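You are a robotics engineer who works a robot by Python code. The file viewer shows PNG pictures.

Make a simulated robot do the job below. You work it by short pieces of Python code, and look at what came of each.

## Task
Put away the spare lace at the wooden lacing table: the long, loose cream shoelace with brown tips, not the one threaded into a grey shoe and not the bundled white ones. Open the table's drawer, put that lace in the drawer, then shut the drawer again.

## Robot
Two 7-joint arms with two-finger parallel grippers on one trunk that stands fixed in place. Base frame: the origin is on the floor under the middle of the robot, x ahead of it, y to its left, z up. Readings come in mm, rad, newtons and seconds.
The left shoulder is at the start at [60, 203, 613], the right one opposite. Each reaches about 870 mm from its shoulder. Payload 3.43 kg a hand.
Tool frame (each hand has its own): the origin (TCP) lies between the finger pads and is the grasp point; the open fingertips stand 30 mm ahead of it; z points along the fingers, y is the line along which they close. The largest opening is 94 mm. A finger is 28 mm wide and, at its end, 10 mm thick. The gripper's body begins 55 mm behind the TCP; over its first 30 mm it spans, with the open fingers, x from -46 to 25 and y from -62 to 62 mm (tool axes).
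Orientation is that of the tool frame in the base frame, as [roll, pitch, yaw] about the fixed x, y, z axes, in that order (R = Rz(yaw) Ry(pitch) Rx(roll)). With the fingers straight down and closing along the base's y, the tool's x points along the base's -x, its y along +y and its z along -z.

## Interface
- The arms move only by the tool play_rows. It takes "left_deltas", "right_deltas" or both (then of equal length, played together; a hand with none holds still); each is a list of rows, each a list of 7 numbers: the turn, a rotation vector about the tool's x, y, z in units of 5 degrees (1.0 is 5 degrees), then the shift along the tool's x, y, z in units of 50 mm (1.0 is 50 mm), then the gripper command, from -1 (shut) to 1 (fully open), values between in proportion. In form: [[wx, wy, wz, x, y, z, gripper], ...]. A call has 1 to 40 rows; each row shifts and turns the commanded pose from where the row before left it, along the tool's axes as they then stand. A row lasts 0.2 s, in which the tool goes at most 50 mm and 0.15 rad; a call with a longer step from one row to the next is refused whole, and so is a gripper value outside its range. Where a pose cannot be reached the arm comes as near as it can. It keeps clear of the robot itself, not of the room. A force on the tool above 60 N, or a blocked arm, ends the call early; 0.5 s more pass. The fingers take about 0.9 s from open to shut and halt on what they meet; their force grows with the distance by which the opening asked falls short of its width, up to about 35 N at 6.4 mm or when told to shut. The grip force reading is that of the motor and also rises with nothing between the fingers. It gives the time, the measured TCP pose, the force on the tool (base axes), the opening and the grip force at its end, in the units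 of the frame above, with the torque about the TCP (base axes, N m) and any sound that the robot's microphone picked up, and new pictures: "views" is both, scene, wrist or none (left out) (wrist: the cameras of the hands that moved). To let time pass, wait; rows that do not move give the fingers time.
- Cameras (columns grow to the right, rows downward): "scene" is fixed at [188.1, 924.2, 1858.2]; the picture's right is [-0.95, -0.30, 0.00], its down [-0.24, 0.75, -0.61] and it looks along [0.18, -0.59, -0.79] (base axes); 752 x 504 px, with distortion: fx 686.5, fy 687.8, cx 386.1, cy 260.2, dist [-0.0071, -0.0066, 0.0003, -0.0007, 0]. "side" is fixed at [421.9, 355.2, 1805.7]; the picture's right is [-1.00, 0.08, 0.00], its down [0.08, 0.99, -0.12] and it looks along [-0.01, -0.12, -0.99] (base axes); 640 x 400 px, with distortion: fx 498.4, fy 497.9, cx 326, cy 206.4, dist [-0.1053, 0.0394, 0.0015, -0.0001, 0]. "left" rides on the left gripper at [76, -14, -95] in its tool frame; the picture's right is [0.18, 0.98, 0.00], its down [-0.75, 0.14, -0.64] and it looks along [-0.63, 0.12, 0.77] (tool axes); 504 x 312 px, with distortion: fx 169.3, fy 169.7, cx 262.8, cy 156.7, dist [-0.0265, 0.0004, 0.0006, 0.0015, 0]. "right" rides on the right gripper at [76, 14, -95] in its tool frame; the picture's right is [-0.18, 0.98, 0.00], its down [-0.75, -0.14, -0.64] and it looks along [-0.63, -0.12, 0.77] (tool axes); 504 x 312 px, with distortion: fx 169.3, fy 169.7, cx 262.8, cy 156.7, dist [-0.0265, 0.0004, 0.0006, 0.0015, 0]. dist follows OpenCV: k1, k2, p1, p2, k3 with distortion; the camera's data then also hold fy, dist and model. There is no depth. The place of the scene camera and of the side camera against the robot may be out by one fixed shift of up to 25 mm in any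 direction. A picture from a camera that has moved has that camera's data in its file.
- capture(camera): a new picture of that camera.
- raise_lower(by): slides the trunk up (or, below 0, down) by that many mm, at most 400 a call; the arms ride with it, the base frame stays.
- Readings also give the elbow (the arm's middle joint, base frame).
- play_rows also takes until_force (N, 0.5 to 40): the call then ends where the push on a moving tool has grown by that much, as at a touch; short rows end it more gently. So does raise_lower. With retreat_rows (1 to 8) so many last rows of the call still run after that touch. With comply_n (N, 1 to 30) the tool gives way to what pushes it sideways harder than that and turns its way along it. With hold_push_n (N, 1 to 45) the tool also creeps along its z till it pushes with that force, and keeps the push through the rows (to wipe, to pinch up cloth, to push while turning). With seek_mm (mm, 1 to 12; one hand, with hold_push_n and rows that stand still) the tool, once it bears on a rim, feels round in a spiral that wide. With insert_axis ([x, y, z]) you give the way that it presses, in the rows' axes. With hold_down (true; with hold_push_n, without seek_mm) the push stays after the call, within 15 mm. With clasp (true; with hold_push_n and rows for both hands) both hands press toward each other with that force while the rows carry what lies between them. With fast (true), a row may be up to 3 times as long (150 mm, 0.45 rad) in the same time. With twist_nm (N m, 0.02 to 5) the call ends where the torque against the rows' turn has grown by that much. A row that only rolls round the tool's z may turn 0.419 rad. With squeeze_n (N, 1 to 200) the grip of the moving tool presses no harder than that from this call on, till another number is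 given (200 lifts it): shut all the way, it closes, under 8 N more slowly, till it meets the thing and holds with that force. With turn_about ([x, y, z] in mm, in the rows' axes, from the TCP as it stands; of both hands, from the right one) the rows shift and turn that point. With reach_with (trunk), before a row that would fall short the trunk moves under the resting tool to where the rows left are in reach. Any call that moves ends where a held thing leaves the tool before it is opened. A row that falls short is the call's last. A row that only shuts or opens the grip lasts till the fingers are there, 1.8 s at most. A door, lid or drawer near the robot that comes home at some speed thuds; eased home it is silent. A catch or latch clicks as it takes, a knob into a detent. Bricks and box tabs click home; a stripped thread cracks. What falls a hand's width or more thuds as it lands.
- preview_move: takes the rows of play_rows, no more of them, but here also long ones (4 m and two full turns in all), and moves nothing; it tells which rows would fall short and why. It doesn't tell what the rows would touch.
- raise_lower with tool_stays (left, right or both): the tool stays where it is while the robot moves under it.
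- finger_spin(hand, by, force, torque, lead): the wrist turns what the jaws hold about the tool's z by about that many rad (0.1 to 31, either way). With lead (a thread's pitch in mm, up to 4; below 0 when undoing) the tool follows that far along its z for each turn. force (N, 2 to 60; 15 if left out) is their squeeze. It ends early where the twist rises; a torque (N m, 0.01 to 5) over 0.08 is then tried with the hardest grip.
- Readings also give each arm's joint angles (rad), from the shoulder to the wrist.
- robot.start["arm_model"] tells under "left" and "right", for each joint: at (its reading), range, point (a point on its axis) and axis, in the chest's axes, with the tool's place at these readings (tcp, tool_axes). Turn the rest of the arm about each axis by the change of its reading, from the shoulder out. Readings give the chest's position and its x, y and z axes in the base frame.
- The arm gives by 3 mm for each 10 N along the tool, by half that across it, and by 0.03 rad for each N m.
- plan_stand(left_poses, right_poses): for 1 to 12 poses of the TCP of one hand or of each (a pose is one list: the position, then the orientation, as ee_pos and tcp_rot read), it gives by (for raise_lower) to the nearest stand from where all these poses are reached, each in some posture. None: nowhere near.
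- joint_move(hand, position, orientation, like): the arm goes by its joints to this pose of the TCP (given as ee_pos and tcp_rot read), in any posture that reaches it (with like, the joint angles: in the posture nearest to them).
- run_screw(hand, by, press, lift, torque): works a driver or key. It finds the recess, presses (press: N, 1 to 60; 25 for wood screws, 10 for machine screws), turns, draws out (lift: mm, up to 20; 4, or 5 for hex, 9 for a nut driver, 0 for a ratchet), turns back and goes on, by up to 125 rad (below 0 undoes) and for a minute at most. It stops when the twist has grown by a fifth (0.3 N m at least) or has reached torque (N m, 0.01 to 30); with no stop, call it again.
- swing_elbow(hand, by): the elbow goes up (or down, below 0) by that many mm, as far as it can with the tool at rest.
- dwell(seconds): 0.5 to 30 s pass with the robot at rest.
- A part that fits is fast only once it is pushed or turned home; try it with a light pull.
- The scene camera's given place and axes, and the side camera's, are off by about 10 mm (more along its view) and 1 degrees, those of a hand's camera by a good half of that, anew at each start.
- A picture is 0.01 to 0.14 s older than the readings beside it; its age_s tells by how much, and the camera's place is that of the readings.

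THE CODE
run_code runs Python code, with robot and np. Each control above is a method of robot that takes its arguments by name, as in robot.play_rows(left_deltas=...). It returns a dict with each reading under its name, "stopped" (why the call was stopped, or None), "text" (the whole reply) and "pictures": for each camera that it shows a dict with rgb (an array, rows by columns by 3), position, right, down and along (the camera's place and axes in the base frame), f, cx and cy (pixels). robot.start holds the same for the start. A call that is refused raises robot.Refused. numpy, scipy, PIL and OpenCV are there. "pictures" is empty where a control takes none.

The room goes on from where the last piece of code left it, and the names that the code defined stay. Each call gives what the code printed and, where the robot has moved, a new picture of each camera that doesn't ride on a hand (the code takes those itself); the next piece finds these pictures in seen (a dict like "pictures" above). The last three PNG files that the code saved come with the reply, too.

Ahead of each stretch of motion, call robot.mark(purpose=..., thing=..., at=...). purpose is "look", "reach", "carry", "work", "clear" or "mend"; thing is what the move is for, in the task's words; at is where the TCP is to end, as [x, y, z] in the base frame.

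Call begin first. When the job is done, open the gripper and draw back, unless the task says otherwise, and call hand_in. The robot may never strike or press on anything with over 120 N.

Request:
begin()

```text
The code runs in /workdir/runs/start0.
clock: 0.0
left_ee_pos: [424.2, 202.0, 857.1]
left_tcp_rot: [3.14, -0.002, -3.141]
left_contact_force: [-0.2, 0.3, 0.8]
left_wrist_torque: [-0.04, 0.01, -0.02]
left_gripper_width: 94.0
left_grasp_force: 0.0
left_joint angles: [-0.447, 0.152, -0.054, 1.25, -0.328, 1.862, 0.318]
left_elbow: [140.8, 283.9, 939.2]
right_ee_pos: [423.4, -202.5, 857.7]
right_tcp_rot: [3.141, -0.001, 3.14]
right_contact_force: [0.3, -0.8, 0.1]
right_wrist_torque: [-0.01, 0.05, 0.0]
right_gripper_width: 94.2
right_grasp_force: 0.1
right_joint angles: [-0.161, 0.159, 0.295, 1.248, -0.377, 1.881, 0.365]
right_elbow: [145.4, -296.0, 934.1]
trunk travel left (down, up): [-168.0, 82.0]
chest position: [0.9, -0.6, 611.8]
chest axes: [[1.0, 0.0, -0.0019], [0.0, 1.0, 0.0], [0.0019, 0.0, 1.0]]
at 0 s; pictures: scene, side
```

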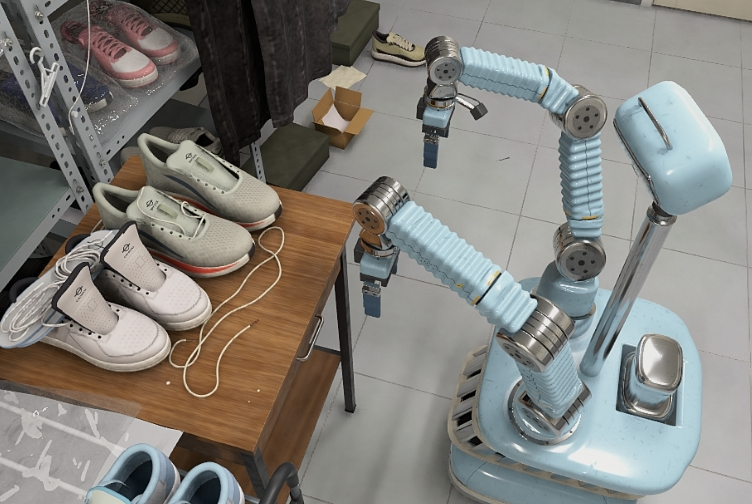

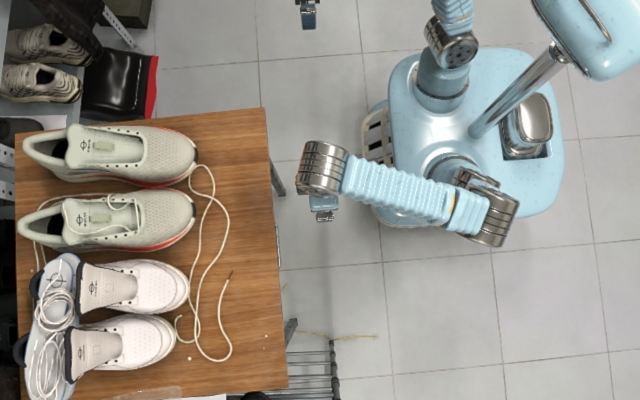

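```python
import numpy as np, cv2
from PIL import Image
print(robot.start.keys())
print(robot.start['arm_model'])
P={}
for c in ['scene','side','left','right']:
    r=robot.capture(camera=c)
    P[c]=r['pictures'][c]
    print(c,{k:v for k,v in P[c].items() if k!='rgb'})
def up(img,box,s,name):
    x0,y0,x1,y1=box
    Image.fromarray(img[y0:y1,x0:x1]).resize(((x1-x0)*s,(y1-y0)*s),Image.LANCZOS).save(name)
up(P['scene']['rgb'],(130,170,400,490),4,'a.png')
up(P['left']['rgb'],(0,0,504,312),3,'b.png')
up(P['side']['rgb'],(130,90,360,400),4,'c.png')
```

```text
dict_keys(['stopped', 'text', 'clock', 'left_ee_pos', 'left_tcp_rot', 'left_contact_force', 'left_wrist_torque', 'left_gripper_width', 'left_grasp_force', 'left_joint angles', 'left_elbow', 'right_ee_pos', 'right_tcp_rot', 'right_contact_force', 'right_wrist_torque', 'right_gripper_width', 'right_grasp_force', 'right_joint angles', 'right_elbow', 'trunk travel left (down, up)', 'chest position', 'chest axes', 'pictures', 'arm_model'])
{'left': {'at': [-0.4468, 0.15237, -0.05376, 1.24948, -0.32882, 1.86227, 0.31713], 'range': [[-2.25147, 2.25147], [-1.46608, 2.05949], [-2.56563, 2.56563], [0.03491, 2.56563], [-2.86234, 2.86234], [-2.00713, 2.00713], [-3.00197, 3.00197]], 'point': [[59.1, 147.3, -150.9], [58.8, 202.8, 1.2], [72.7, 231.4, 99.1], [138.5, 283.1, 327.2], [224.8, 267.2, 389.7], [420.7, 202.8, 452.2], [420.9, 202.8, 382.2]], 'axis': [[-0.0018, 0.3429, 0.9394], [0.4326, 0.8472, -0.3084], [-0.135, -0.2773, -0.9512], [0.3842, 0.8703, -0.3083], [-0.9092, 0.2986, -0.2901], [0.3118, 0.9501, 0.0008], [-0.0028, 0.0001, 1.0]], 'slides': [False, False, False, False, False, False, False], 'tcp': [421.3, 202.8, 247.2], 'tool_axes': [[-1.0, 0.0, -0.0028], [0.0, 1.0, -0.0001], [0.0028, -0.0001, -1.0]]}, 'right': {'at': [-0.16022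, 0.15795, 0.29531, 1.24721, -0.37751, 1.88077, 0.36547], 'range': [[-2.25147, 2.25147], [-1.46608, 2.05949], [-2.56563, 2.56563], [0.03491, 2.56563], [-2.86234, 2.86234], [-2.00713, 2.00713], [-3.00197, 3.00197]], 'point': [[59.1, -147.3, -150.9], [58.8, -202.8, 1.2], [74.6, -235.2, 97.6], [143.9, -294.0, 323.0], [229.0, -276.0, 386.5], [420.6, -203.0, 452.8], [420.8, -202.9, 382.8]], 'axis': [[0.0018, 0.3429, -0.9394], [-0.1601, 0.9274, 0.3382], [0.1535, -0.3151, 0.9366], [-0.437, 0.8284, 0.3503], [0.8891, 0.3389, 0.3077], [-0.356, 0.9345, -0.0004], [0.0028, 0.0006, -1.0]], 'slides': [False, False, False, False, False, False, False], 'tcp': [421.1, -202.8, 247.8], 'tool_axes': [[-1.0, 0.0014, -0.0028], [0.0014, 1.0, 0.0006], [0.0028, 0.0006, -1.0]]}}
scene {'position': array([ 188.1,  924.2, 1858.2]), 'right': array([-0.9542, -0.2992,  0.    ]), 'down': array([-0.2363,  0.7535, -0.6135]), 'along': array([ 0.1835, -0.5854, -0.7897]), 'f': 686.5, 'cx': 386.1, 'cy': 260.2, 'fy': 687.8, 'dist': array([-0.0071, -0.0066,  0.0003, -0.0007,  0.    ]), 'model': 'radial', 'age_s': 0.087}
side {'position': array([ 421.9,  355.2, 1805.7]), 'right': array([-0.9969,  0.0789,  0.    ]), 'down': array([ 0.0783,  0.9892, -0.1237]), 'along': array([-0.0098, -0.1233, -0.9923]), 'f': 498.4, 'cx': 326.0, 'cy': 206.4, 'fy': 497.9, 'dist': array([-1.053e-01,  3.940e-02,  1.500e-03, -1.000e-04,  0.000e+00]), 'model': 'radial', 'age_s': 0.119}
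left {'position': array([347.2, 188.5, 951.3]), 'right': array([-1.836e-01,  9.830e-01,  2.000e-04]), 'down': array([0.7547, 0.1409, 0.6408]), 'along': array([ 0.6299,  0.1178, -0.7678]), 'f': 169.3, 'cx': 262.8, 'cy': 156.7, 'fy': 169.7, 'dist': array([-0.0265,  0.0004,  0.0006,  0.0015,  0.    ]), 'model': 'radial', 'age_s': 0.104}
right {'position': array([ 348.2, -188.6,  951.5]), 'right': array([0.1852, 0.9827, 0.001 ]), 'down': array([ 0.7541, -0.1426,  0.6411]), 'along': array([ 0.6302, -0.118 , -0.7674]), 'f': 169.3, 'cx': 262.8, 'cy': 156.7, 'fy': 169.7, 'dist': array([-0.0265,  0.0004,  0.0006,  0.0015,  0.    ]), 'model': 'radial', 'age_s': 0.093}
at 0 s; pictures: a.png, b.png, c.png
```

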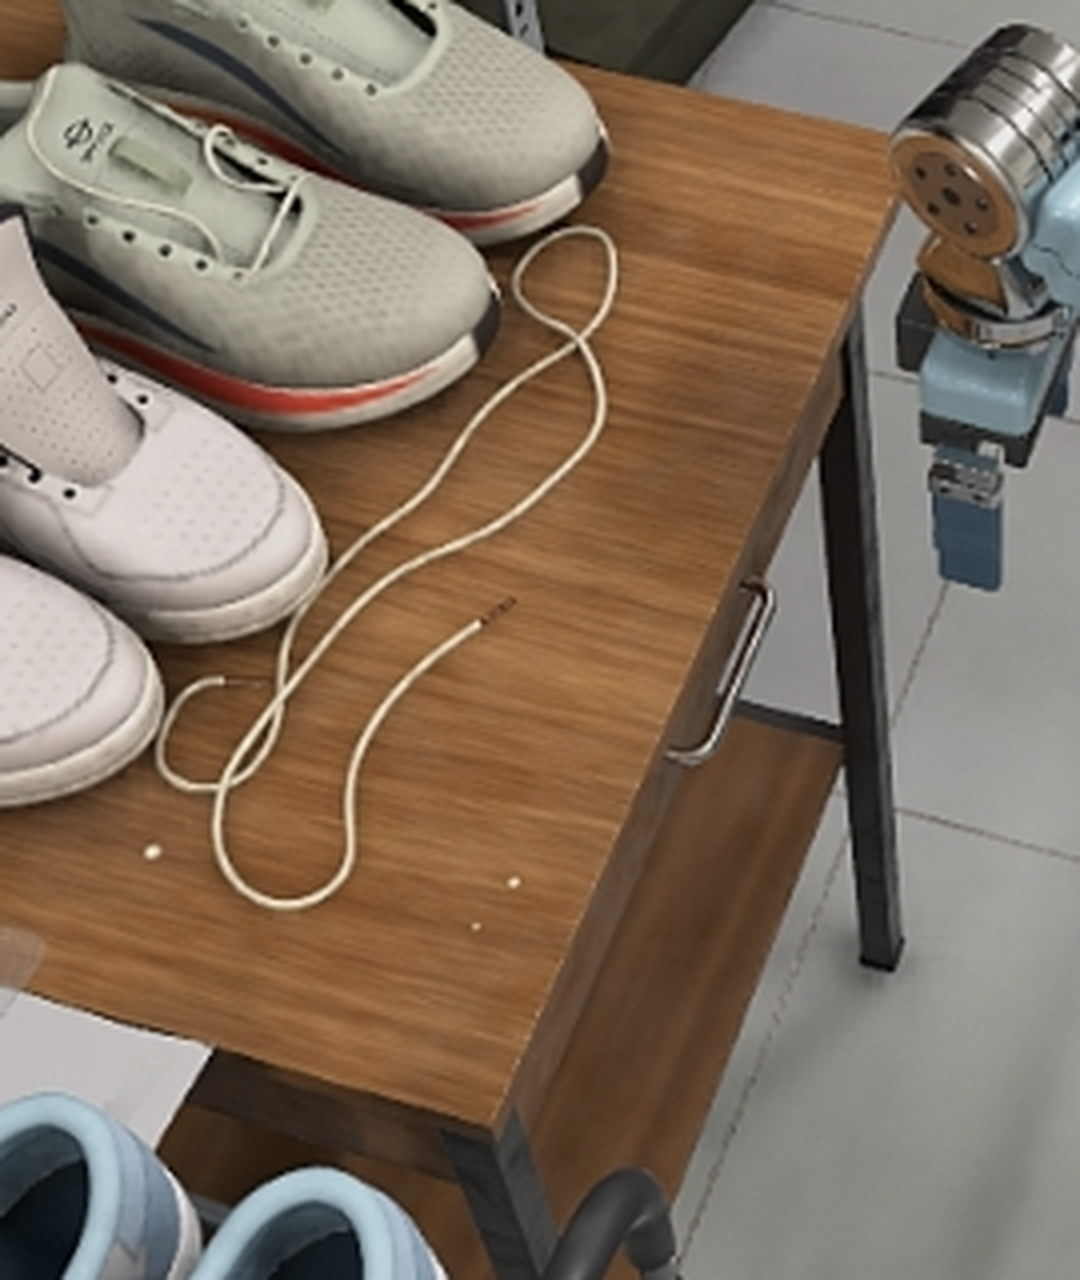

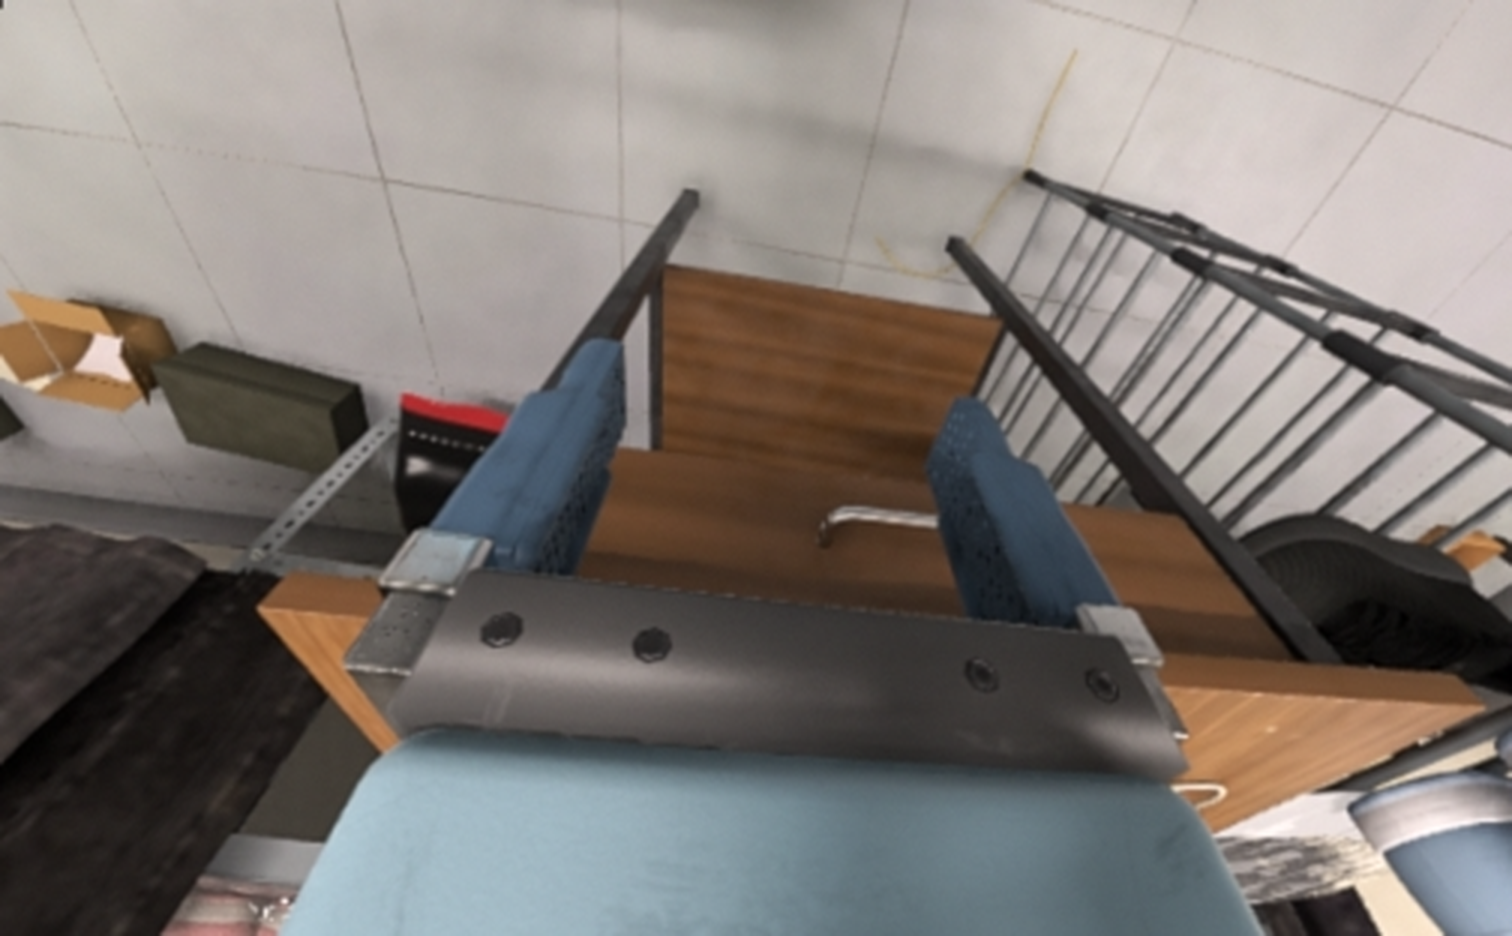

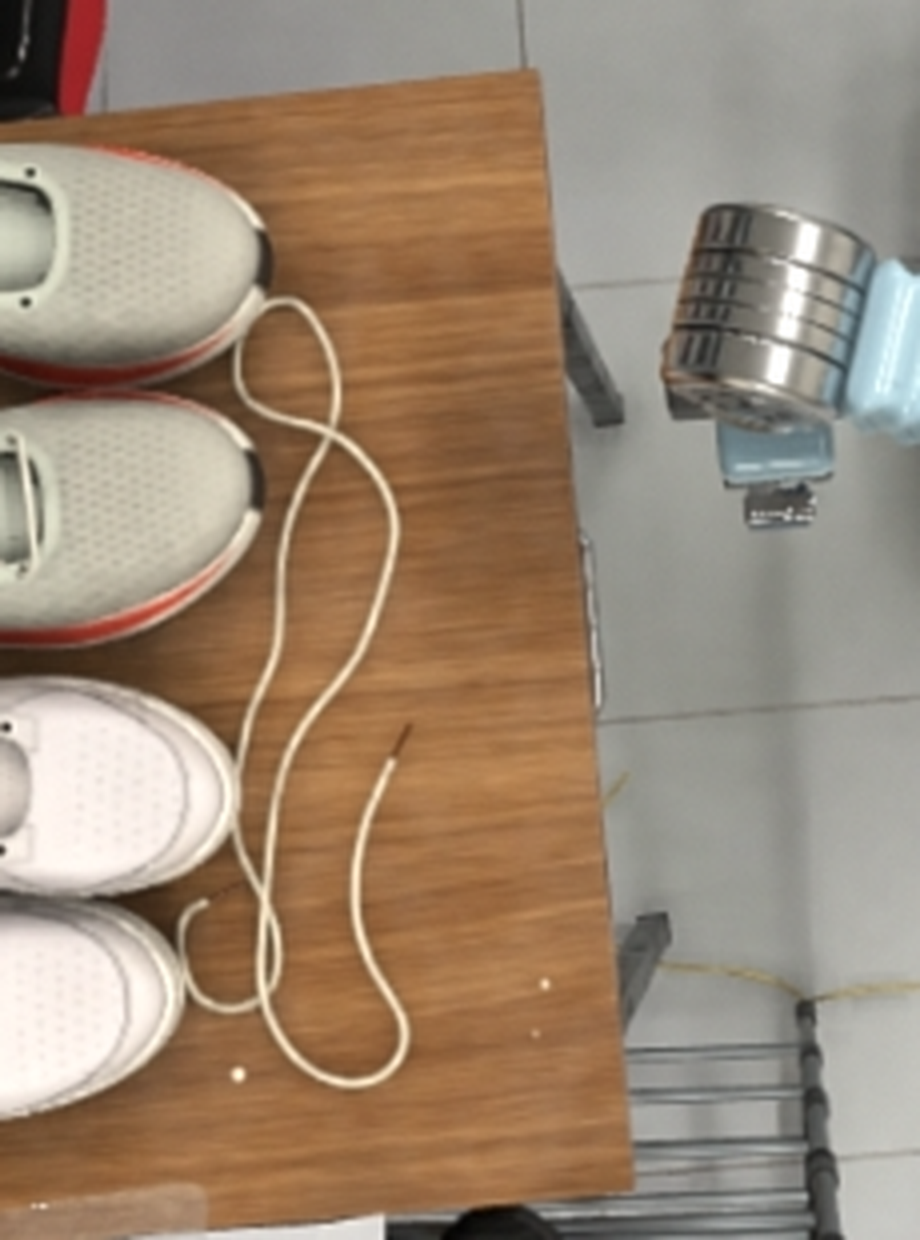

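```python
def Kmat(c): return np.array([[c['f'],0,c['cx']],[0,c['fy'],c['cy']],[0,0,1.]])
def Rc(c): return np.array([c['right'],c['down'],c['along']]).T
def ray(c,uv):
    n=cv2.undistortPoints(np.array([[uv]],float),Kmat(c),np.array(c['dist']))[0,0]
    d=Rc(c)@np.array([n[0],n[1],1]); return np.array(c['position']),d/np.linalg.norm(d)
def proj(c,p):
    q=(np.atleast_2d(p)-c['position'])@Rc(c)
    return cv2.projectPoints(q.astype(float),np.zeros(3),np.zeros(3),Kmat(c),np.array(c['dist']))[0][:,0]
def tri(*obs):
    A=np.zeros((3,3));b=np.zeros(3);rs=[]
    for c,uv in obs:
        o,d=ray(c,uv);M=np.eye(3)-np.outer(d,d);A+=M;b+=M@o;rs.append((o,M))
    p=np.linalg.solve(A,b)
    return p.round(1),[round(float(np.linalg.norm(M@(p-o))),1) for o,M in rs]
def onz(c,uv,z):
    o,d=ray(c,uv);return o+d*(z-o[2])/d[2]
def onx(c,uv,x):
    o,d=ray(c,uv);return o+d*(x-o[0])/d[0]
sc=lambda x,y:(130+(x+.5)/4-.5,170+(y+.5)/4-.5)
sd=lambda x,y:(130+(x+.5)/4-.5,90+(y+.5)/4-.5)
h3=lambda x,y:((x+.5)/3-.5,(y+.5)/3-.5)
S,D,L,Rr=P['scene'],P['side'],P['left'],P['right']
print('corner +y',tri((S,sc(495,1130)),(D,sd(634,1188))),tri((S,sc(495,1130)),(D,sd(634,1188)),(L,h3(1484,708))))
print('corner -y',tri((D,sd(538,69)),(L,h3(258,608))))
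print('foot -y',tri((S,sc(880,965)),(D,sd(610,420)),(L,h3(691,192))))
print('tip',tri((S,sc(516,600)),(D,sd(410,724))))
print('tip base',tri((S,sc(480,624)),(D,sd(393,760))))
print('tip2 base',tri((S,sc(222,682)),(D,sd(207,902))))
print('crumb',tri((S,sc(152,852)),(D,sd(238,1074))))
print('crumb2',tri((S,sc(514,882)),(D,sd(545,984))),tri((S,sc(514,882)),(D,sd(545,984)),(L,h3(1271,729))))
print('cross',tri((S,sc(580,340)),(D,sd(331,432))))
print('handle -y corner',tri((S,sc(768,592)),(D,sd(587,543)),(L,h3(838,514))))
up(P['right']['rgb'],(0,0,504,312),3,'b.png')
up(P['scene']['rgb'],(0,0,752,504),2,'a.png')
up(P['side']['rgb'],(0,0,640,400),2,'c.png')
```

```text
corner +y (array([514.9, 578.8, 813.5]), [1.6, 1.6]) (array([515.4, 578.2, 836.5]), [9.8, 6.5, 10.9])
corner -y (array([521.5,  30.8, 852. ]), [3.7, 3.7])
foot -y (array([ 579.4,   49.2, -132.2]), [4.1, 9.5, 10.6])
tip (array([609.9, 345.8, 810.1]), [1.4, 1.4])
tip base (array([619.4, 363. , 811.3]), [1.6, 1.6])
tip2 base (array([715.6, 425.8, 812.7]), [1.1, 1.1])
crumb (array([704.5, 510.3, 813.6]), [0.9, 0.9])
crumb2 (array([551.1, 477.5, 814.9]), [1.9, 1.9]) (array([550.3, 478.3, 837.6]), [9.5, 5.7, 9.8])
cross (array([643.2, 195.1, 805.1]), [1.7, 1.7])
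handle -y corner (array([527.1, 257.8, 745.6]), [10.8, 7.1, 12.8])
at 0 s; pictures: b.png, a.png, c.png
```

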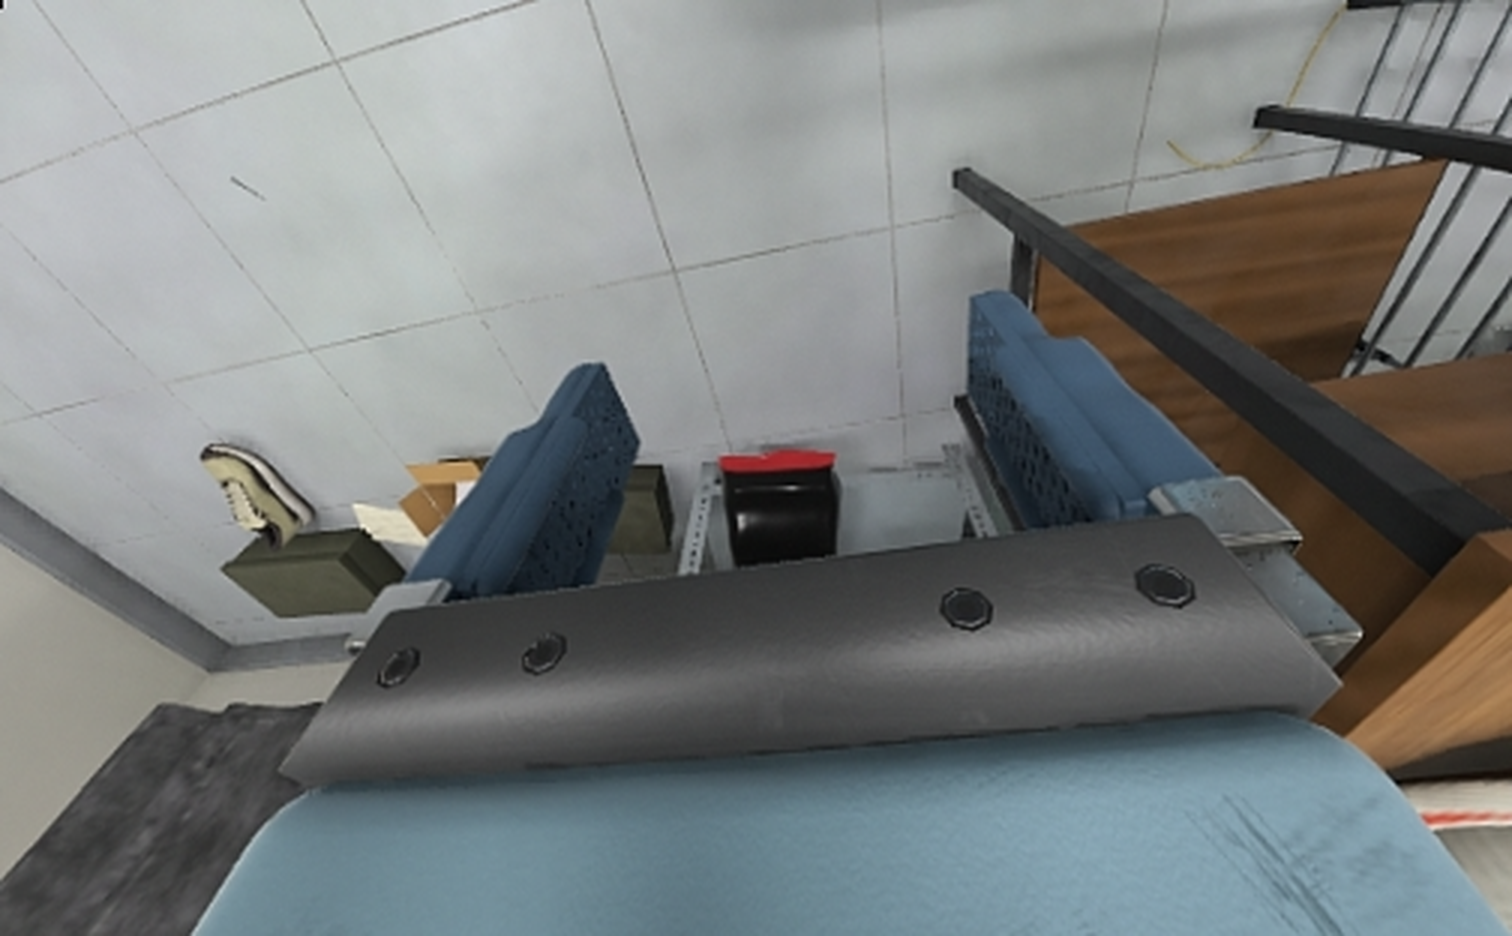

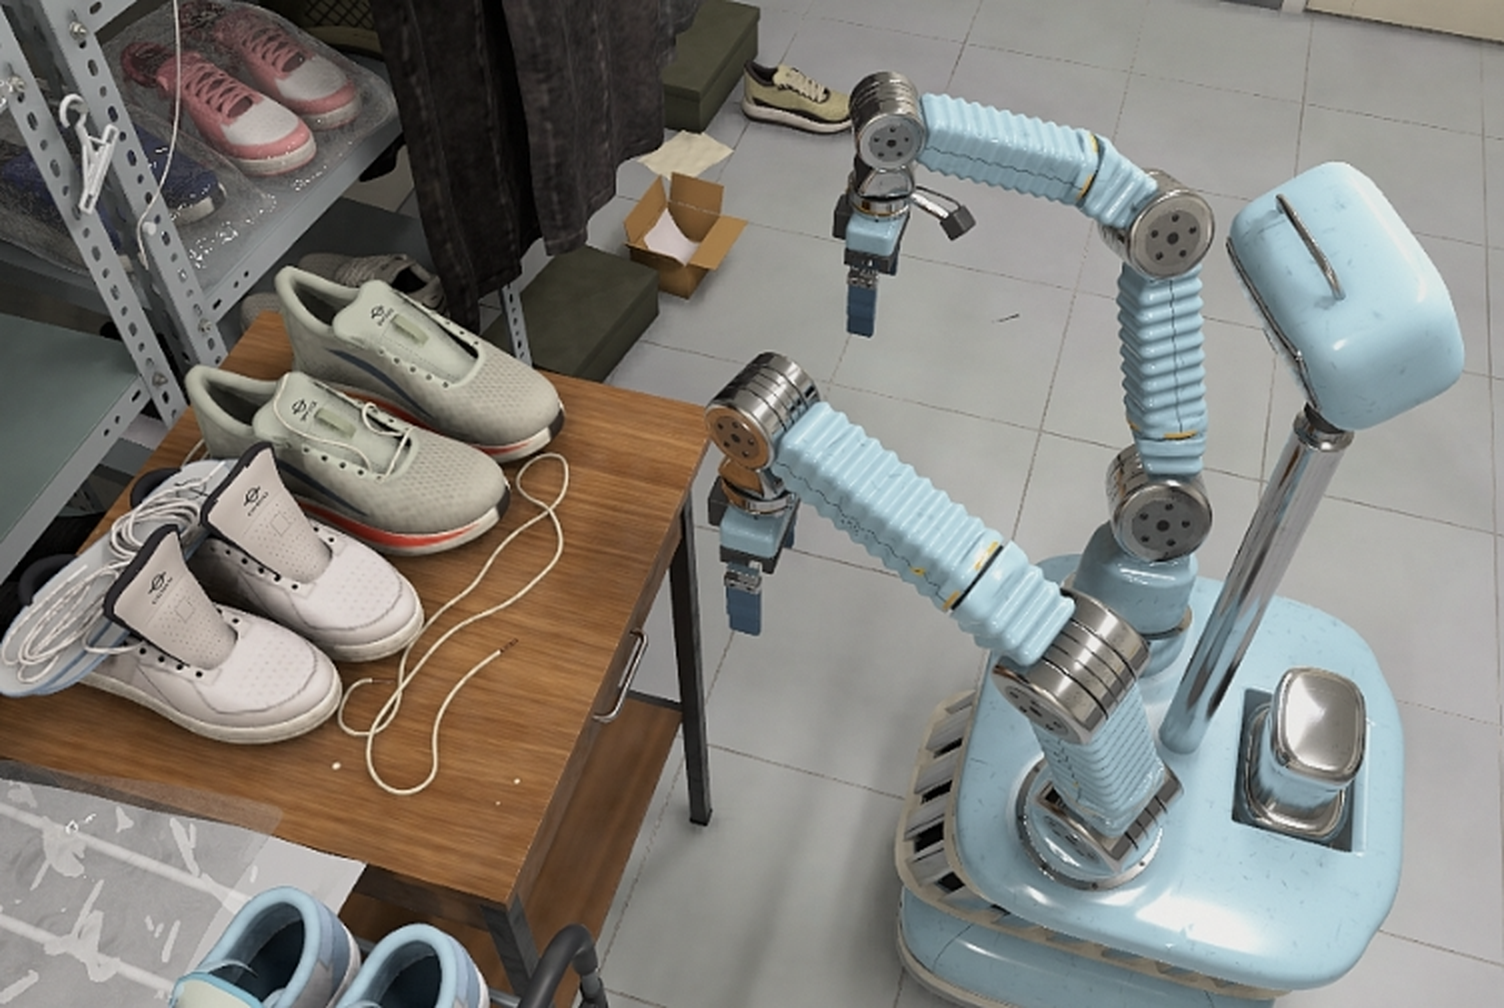

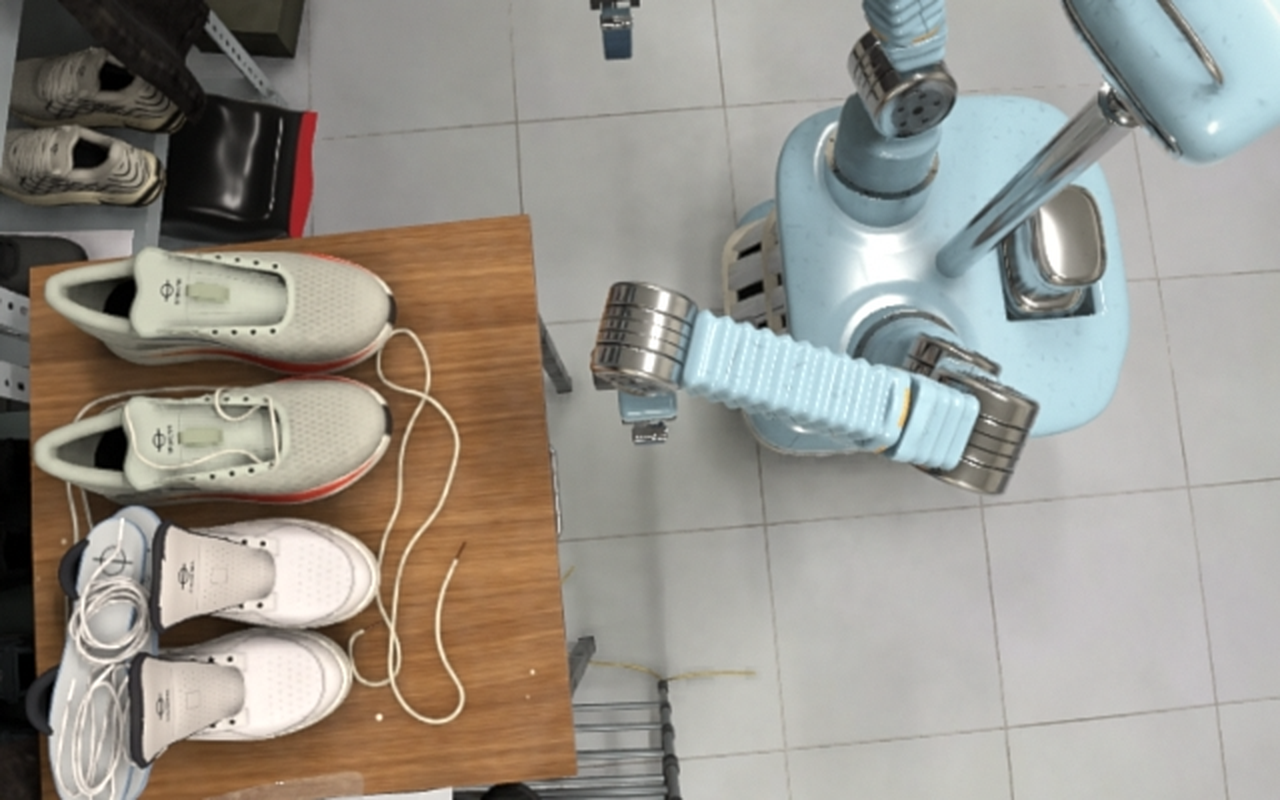

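```python
from scipy.spatial.transform import Rotation as Rot
st=robot.start
def pose(r,h): return np.array(r[h+'_ee_pos'],float),Rot.from_euler('xyz',r[h+'_tcp_rot']).as_matrix()
def fk(h,q,r):
    m=st['arm_model'][h]
    pts=np.array(m['point'],float);ax=np.array(m['axis'],float);tcp=np.array(m['tcp'],float);T=np.array(m['tool_axes'],float)
    for i in range(7):
        R=Rot.from_rotvec(ax[i]/np.linalg.norm(ax[i])*(q[i]-m['at'][i])).as_matrix();o=pts[i].copy()
        pts[i+1:]=(pts[i+1:]-o)@R.T+o;ax[i+1:]=ax[i+1:]@R.T;tcp=R@(tcp-o)+o;T=T@R.T
    C=np.array(r['chest axes']).T;c=np.array(r['chest position'])
    return pts@C.T+c,ax@C.T,C@tcp+c,C@T.T
def crop(c,box,s,marks=[],grid=True):
    x0,y0,x1,y1=box
    im=np.array(Image.fromarray(c['rgb'][y0:y1,x0:x1]).resize(((x1-x0)*s,(y1-y0)*s),Image.BICUBIC)).copy()
    for m in marks:
        u,v=m; cv2.circle(im,(int((u-x0+.5)*s),int((v-y0+.5)*s)),3,(255,0,0),-1)
    if grid:
        for x in range((x0//10+1)*10,x1,10):
            cv2.line(im,(int((x-x0+.5)*s),0),(int((x-x0+.5)*s),8),(255,255,0),1);cv2.putText(im,str(x),(int((x-x0+.5)*s)-12,20),0,.4,(255,255,0),1)
        for y in range((y0//10+1)*10,y1,10):
            cv2.line(im,(0,int((y-y0+.5)*s)),(8,int((y-y0+.5)*s)),(255,255,0),1);cv2.putText(im,str(y),(10,int((y-y0+.5)*s)+4),0,.4,(255,255,0),1)
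    return im
pts=[]
for h in ['left','right']:
    p,R=pose(st,h)
    j,a,t,T=fk(h,st[h+'_joint angles'],st); print(h,j.round(1),a.round(3),t,p)
    for x in(-14,14):
        for y in (-57,-47,47,57): pts.append(p+R@[x,y,30])
    for i in (1,3,5):
        for k in (-60,-50,-40,40,50,60): pts.append(j[i]+a[i]*k)
pts=np.array(pts)
Image.fromarray(crop(S,(340,20,640,380),4,proj(S,pts))).save('a.png')
Image.fromarray(crop(D,(280,0,540,260),5,proj(D,pts))).save('b.png')
Image.fromarray(np.vstack([crop(L,(150,80,380,200),6,proj(L,pts[:8])),crop(Rr,(150,80,380,200),6,proj(Rr,pts[26:34]))])).save('c.png')
```

```text
left [[  59.7  146.7  460.8]
 [  59.7  202.2  612.9]
 [  73.8  230.8  710.8]
 [ 139.9  282.6  938.8]
 [ 226.3  266.6 1001.1]
 [ 422.4  202.2 1063.2]
 [ 422.4  202.2  993.2]] [[-0.     0.343  0.939]
 [ 0.432  0.847 -0.309]
 [-0.136 -0.277 -0.951]
 [ 0.384  0.87  -0.309]
 [-0.91   0.299 -0.288]
 [ 0.312  0.95  -0.001]
 [-0.001  0.001  1.   ]] [422.54528976 202.0877582  858.17018679] [424.2 202.  857.1]
right [[  59.7 -147.9  460.8]
 [  59.7 -203.4  612.9]
 [  75.8 -235.8  709.3]
 [ 145.7 -294.5  934.5]
 [ 231.  -276.3  997.7]
 [ 422.8 -203.1 1063.3]
 [ 422.7 -203.   993.3]] [[ 0.     0.343 -0.939]
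 [-0.16   0.927  0.338]
 [ 0.156 -0.315  0.936]
 [-0.437  0.828  0.351]
 [ 0.89   0.34   0.305]
 [-0.357  0.934  0.001]
 [-0.001  0.    -1.   ]] [ 422.51345312 -202.93065039  858.2956083 ] [ 423.4 -202.5  857.7]
at 0 s; pictures: a.png, b.png, c.png
```

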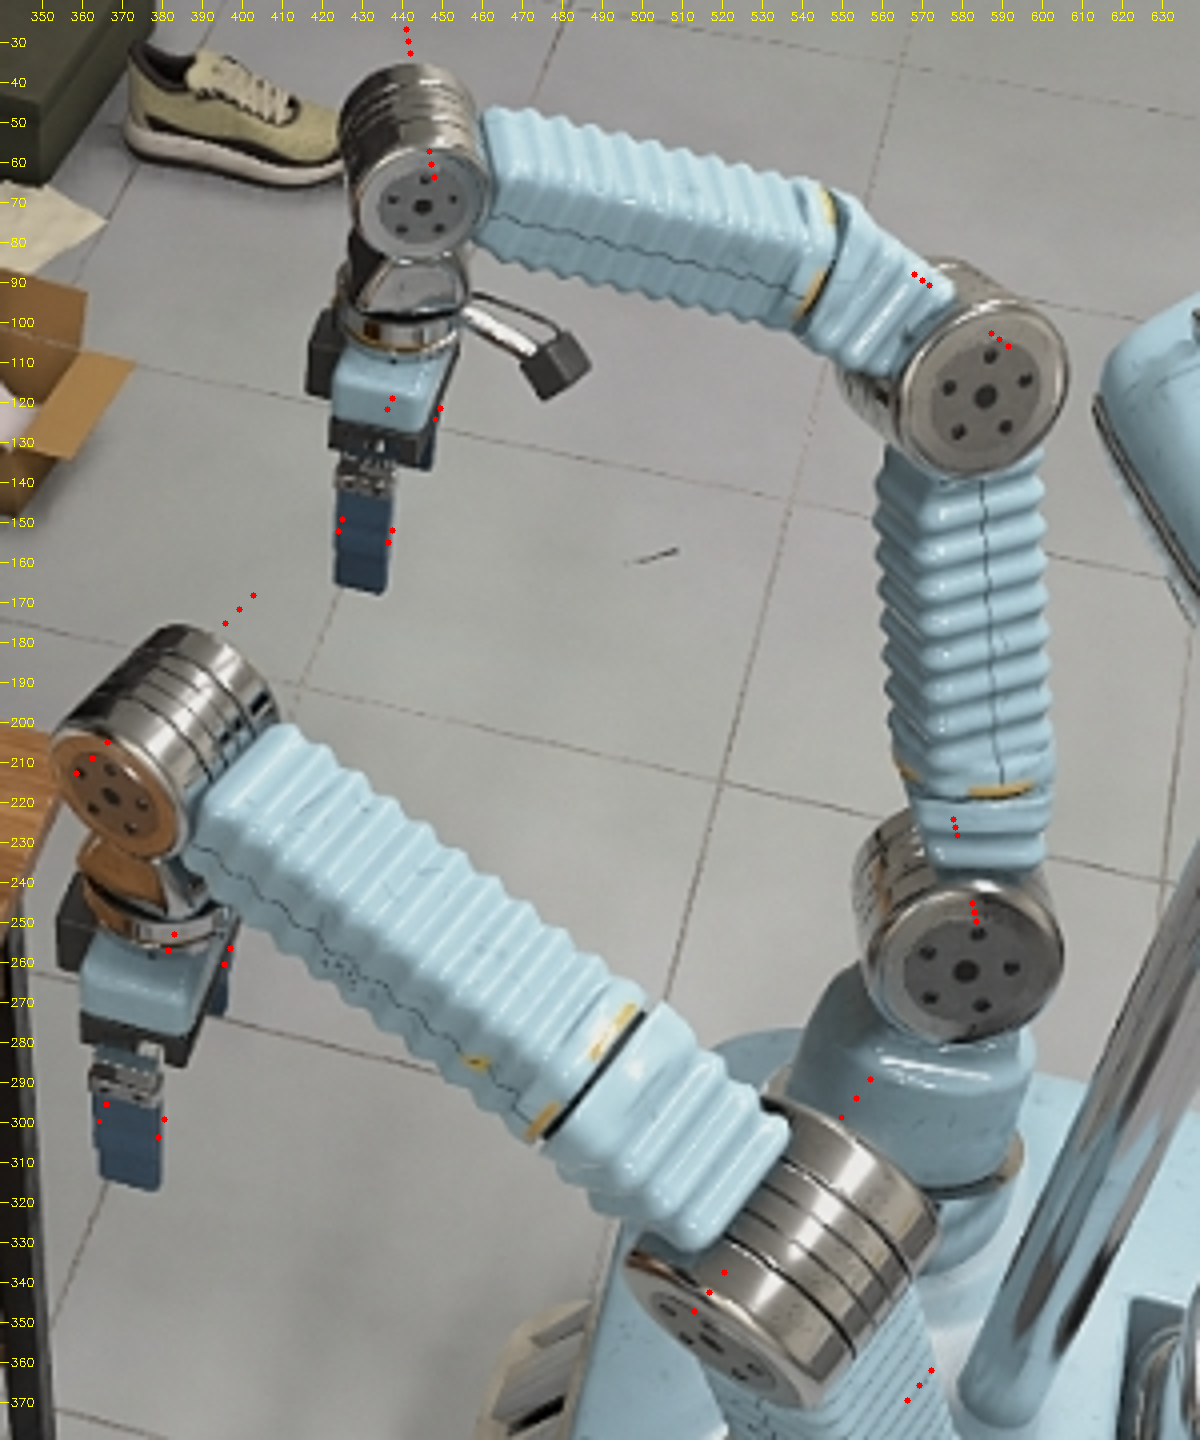

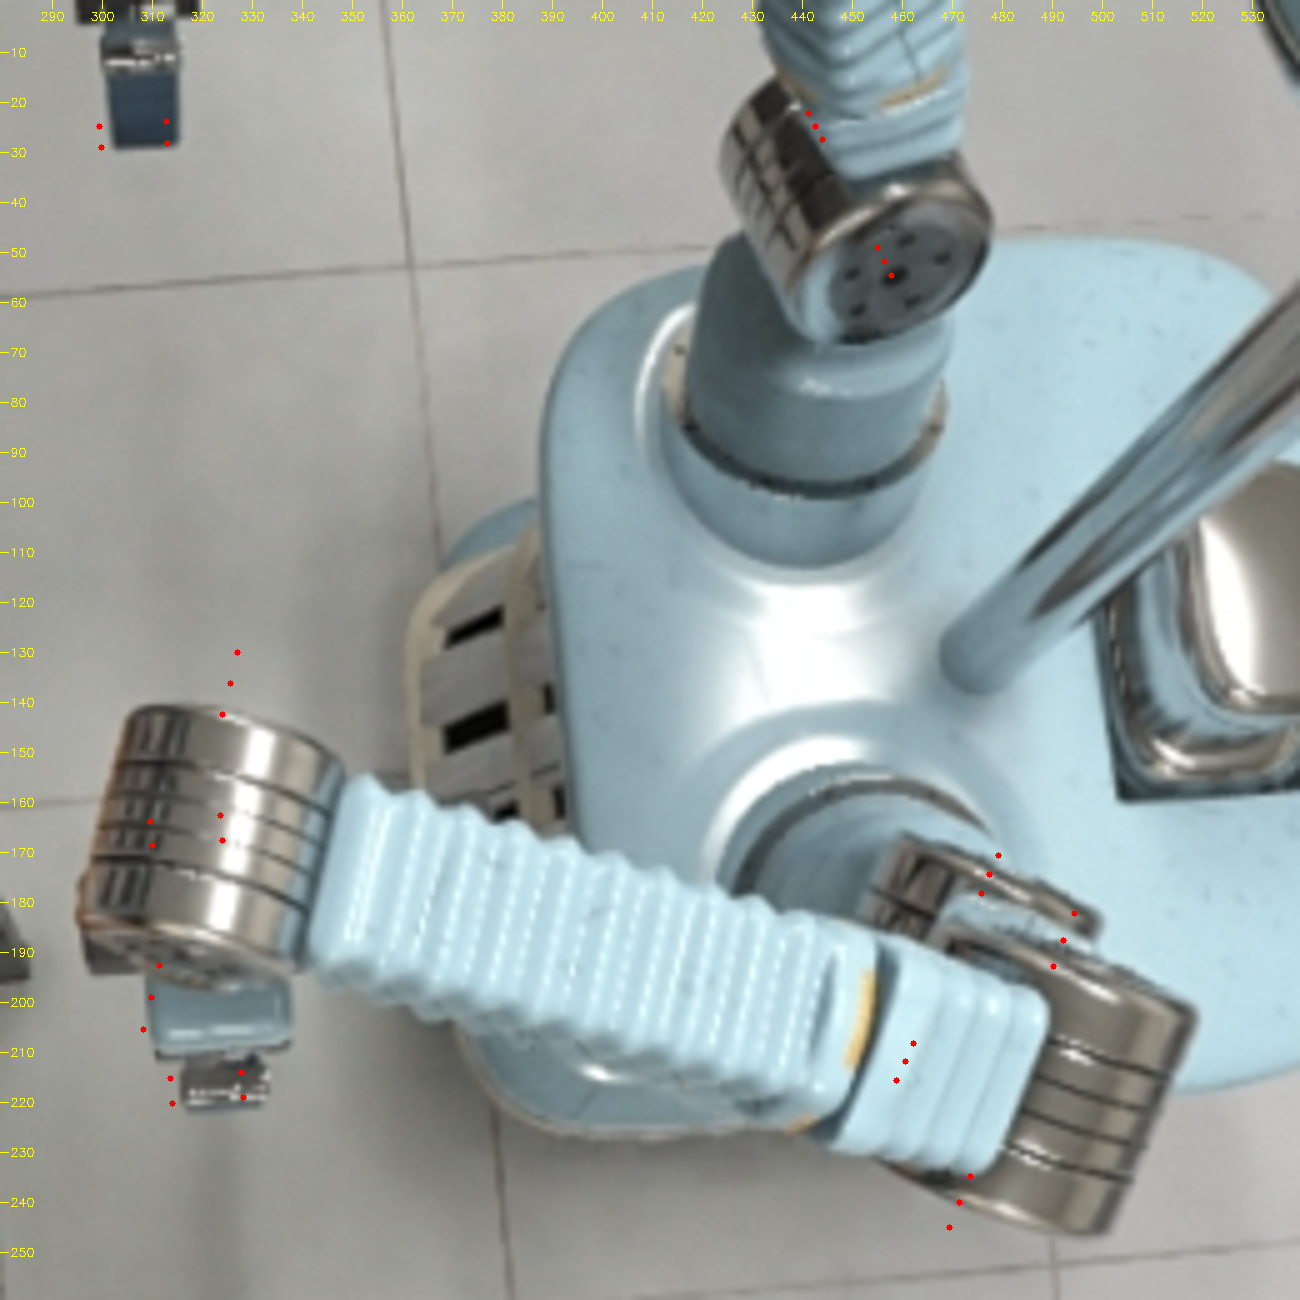

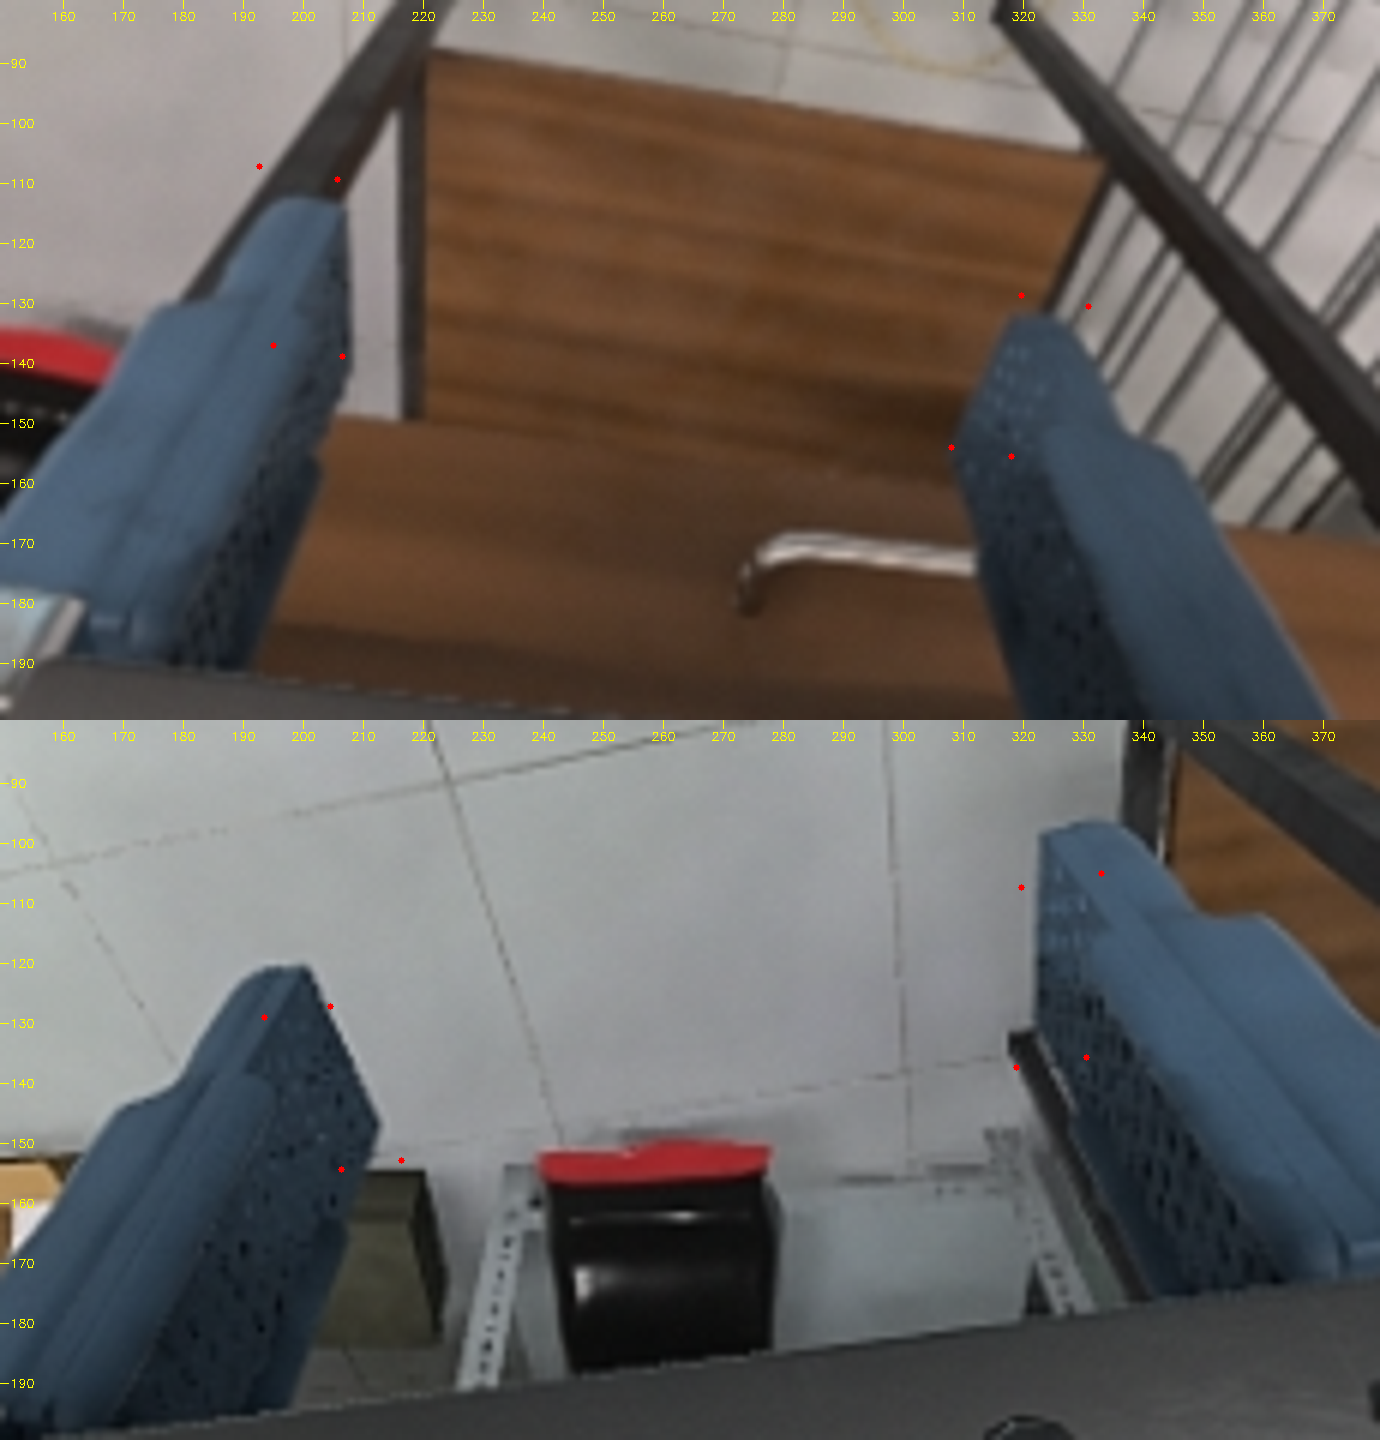

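```python
h2=lambda x,y:((x+.5)/2-.5,(y+.5)/2-.5)
for n,c,f,l in [('S',S,h2,[(1075,291),(1125,95),(965,62),(828,378),(1007,597),(780,552),(716,755),(1180,88),(1260,128),(933,150),(1105,190)]),
  ('D',D,h2,[(517,122),(724,105),(765,524),(982,505),(1189,487),(1158,280),(1001,746),(1218,728),(787,770)]),
  ('L',L,h3,[(385,181),(139,143),(622,218),(1176,40),(1393,108),(846,258)]),
  ('R',Rr,h3,[(335,63),(132,132),(309,350),(477,313),(675,270),(891,229),(1133,182),(165,383)])]:
    for p in l: print(n,p,onz(c,f(*p),0).round())
Image.fromarray(crop(S,(330,0,752,420),3)).save('a.png')
Image.fromarray(crop(D,(230,0,640,400),3)).save('b.png')
```

```text
S (1075, 291) [  222. -1178.    -0.]
S (1125, 95) [  223. -1854.     0.]
S (965, 62) [  597. -1870.     0.]
S (828, 378) [ 622. -805.    0.]
S (1007, 597) [ 205. -418.    0.]
S (780, 552) [ 588. -394.    0.]
S (716, 755) [568.  -0.   0.]
S (1180, 88) [  108. -1919.     0.]
S (1260, 128) [  -80. -1823.     0.]
S (933, 150) [  592. -1528.     0.]
S (1105, 190) [  214. -1506.     0.]
D (517, 122) [ 619. -452.    0.]
D (724, 105) [ 220. -454.    0.]
D (765, 524) [218. 348.   0.]
D (982, 505) [-183.  346.    0.]
D (1189, 487) [-581.  347.    0.]
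D (1158, 280) [-579.  -50.    0.]
D (1001, 746) [-171.  779.    0.]
D (1218, 728) [-579.  789.    0.]
D (787, 770) [217. 785.   0.]
L (385, 181) [ 627. -454.    0.]
L (139, 143) [ 630. -856.    0.]
L (622, 218) [619. -57.   0.]
L (1176, 40) [220. 737.   0.]
L (1393, 108) [ 219. 1132.    0.]
L (846, 258) [615. 343.   0.]
R (335, 63) [ 219. -859.   -0.]
R (132, 132) [  218. -1261.     0.]
R (309, 350) [  620. -1260.     0.]
R (477, 313) [ 619. -863.    0.]
R (675, 270) [ 616. -453.    0.]
R (891, 229) [619. -58.   0.]
R (1133, 182) [616. 348.   0.]
R (165, 383) [  619. -1653.     0.]
at 0 s; pictures: a.png, b.png
```

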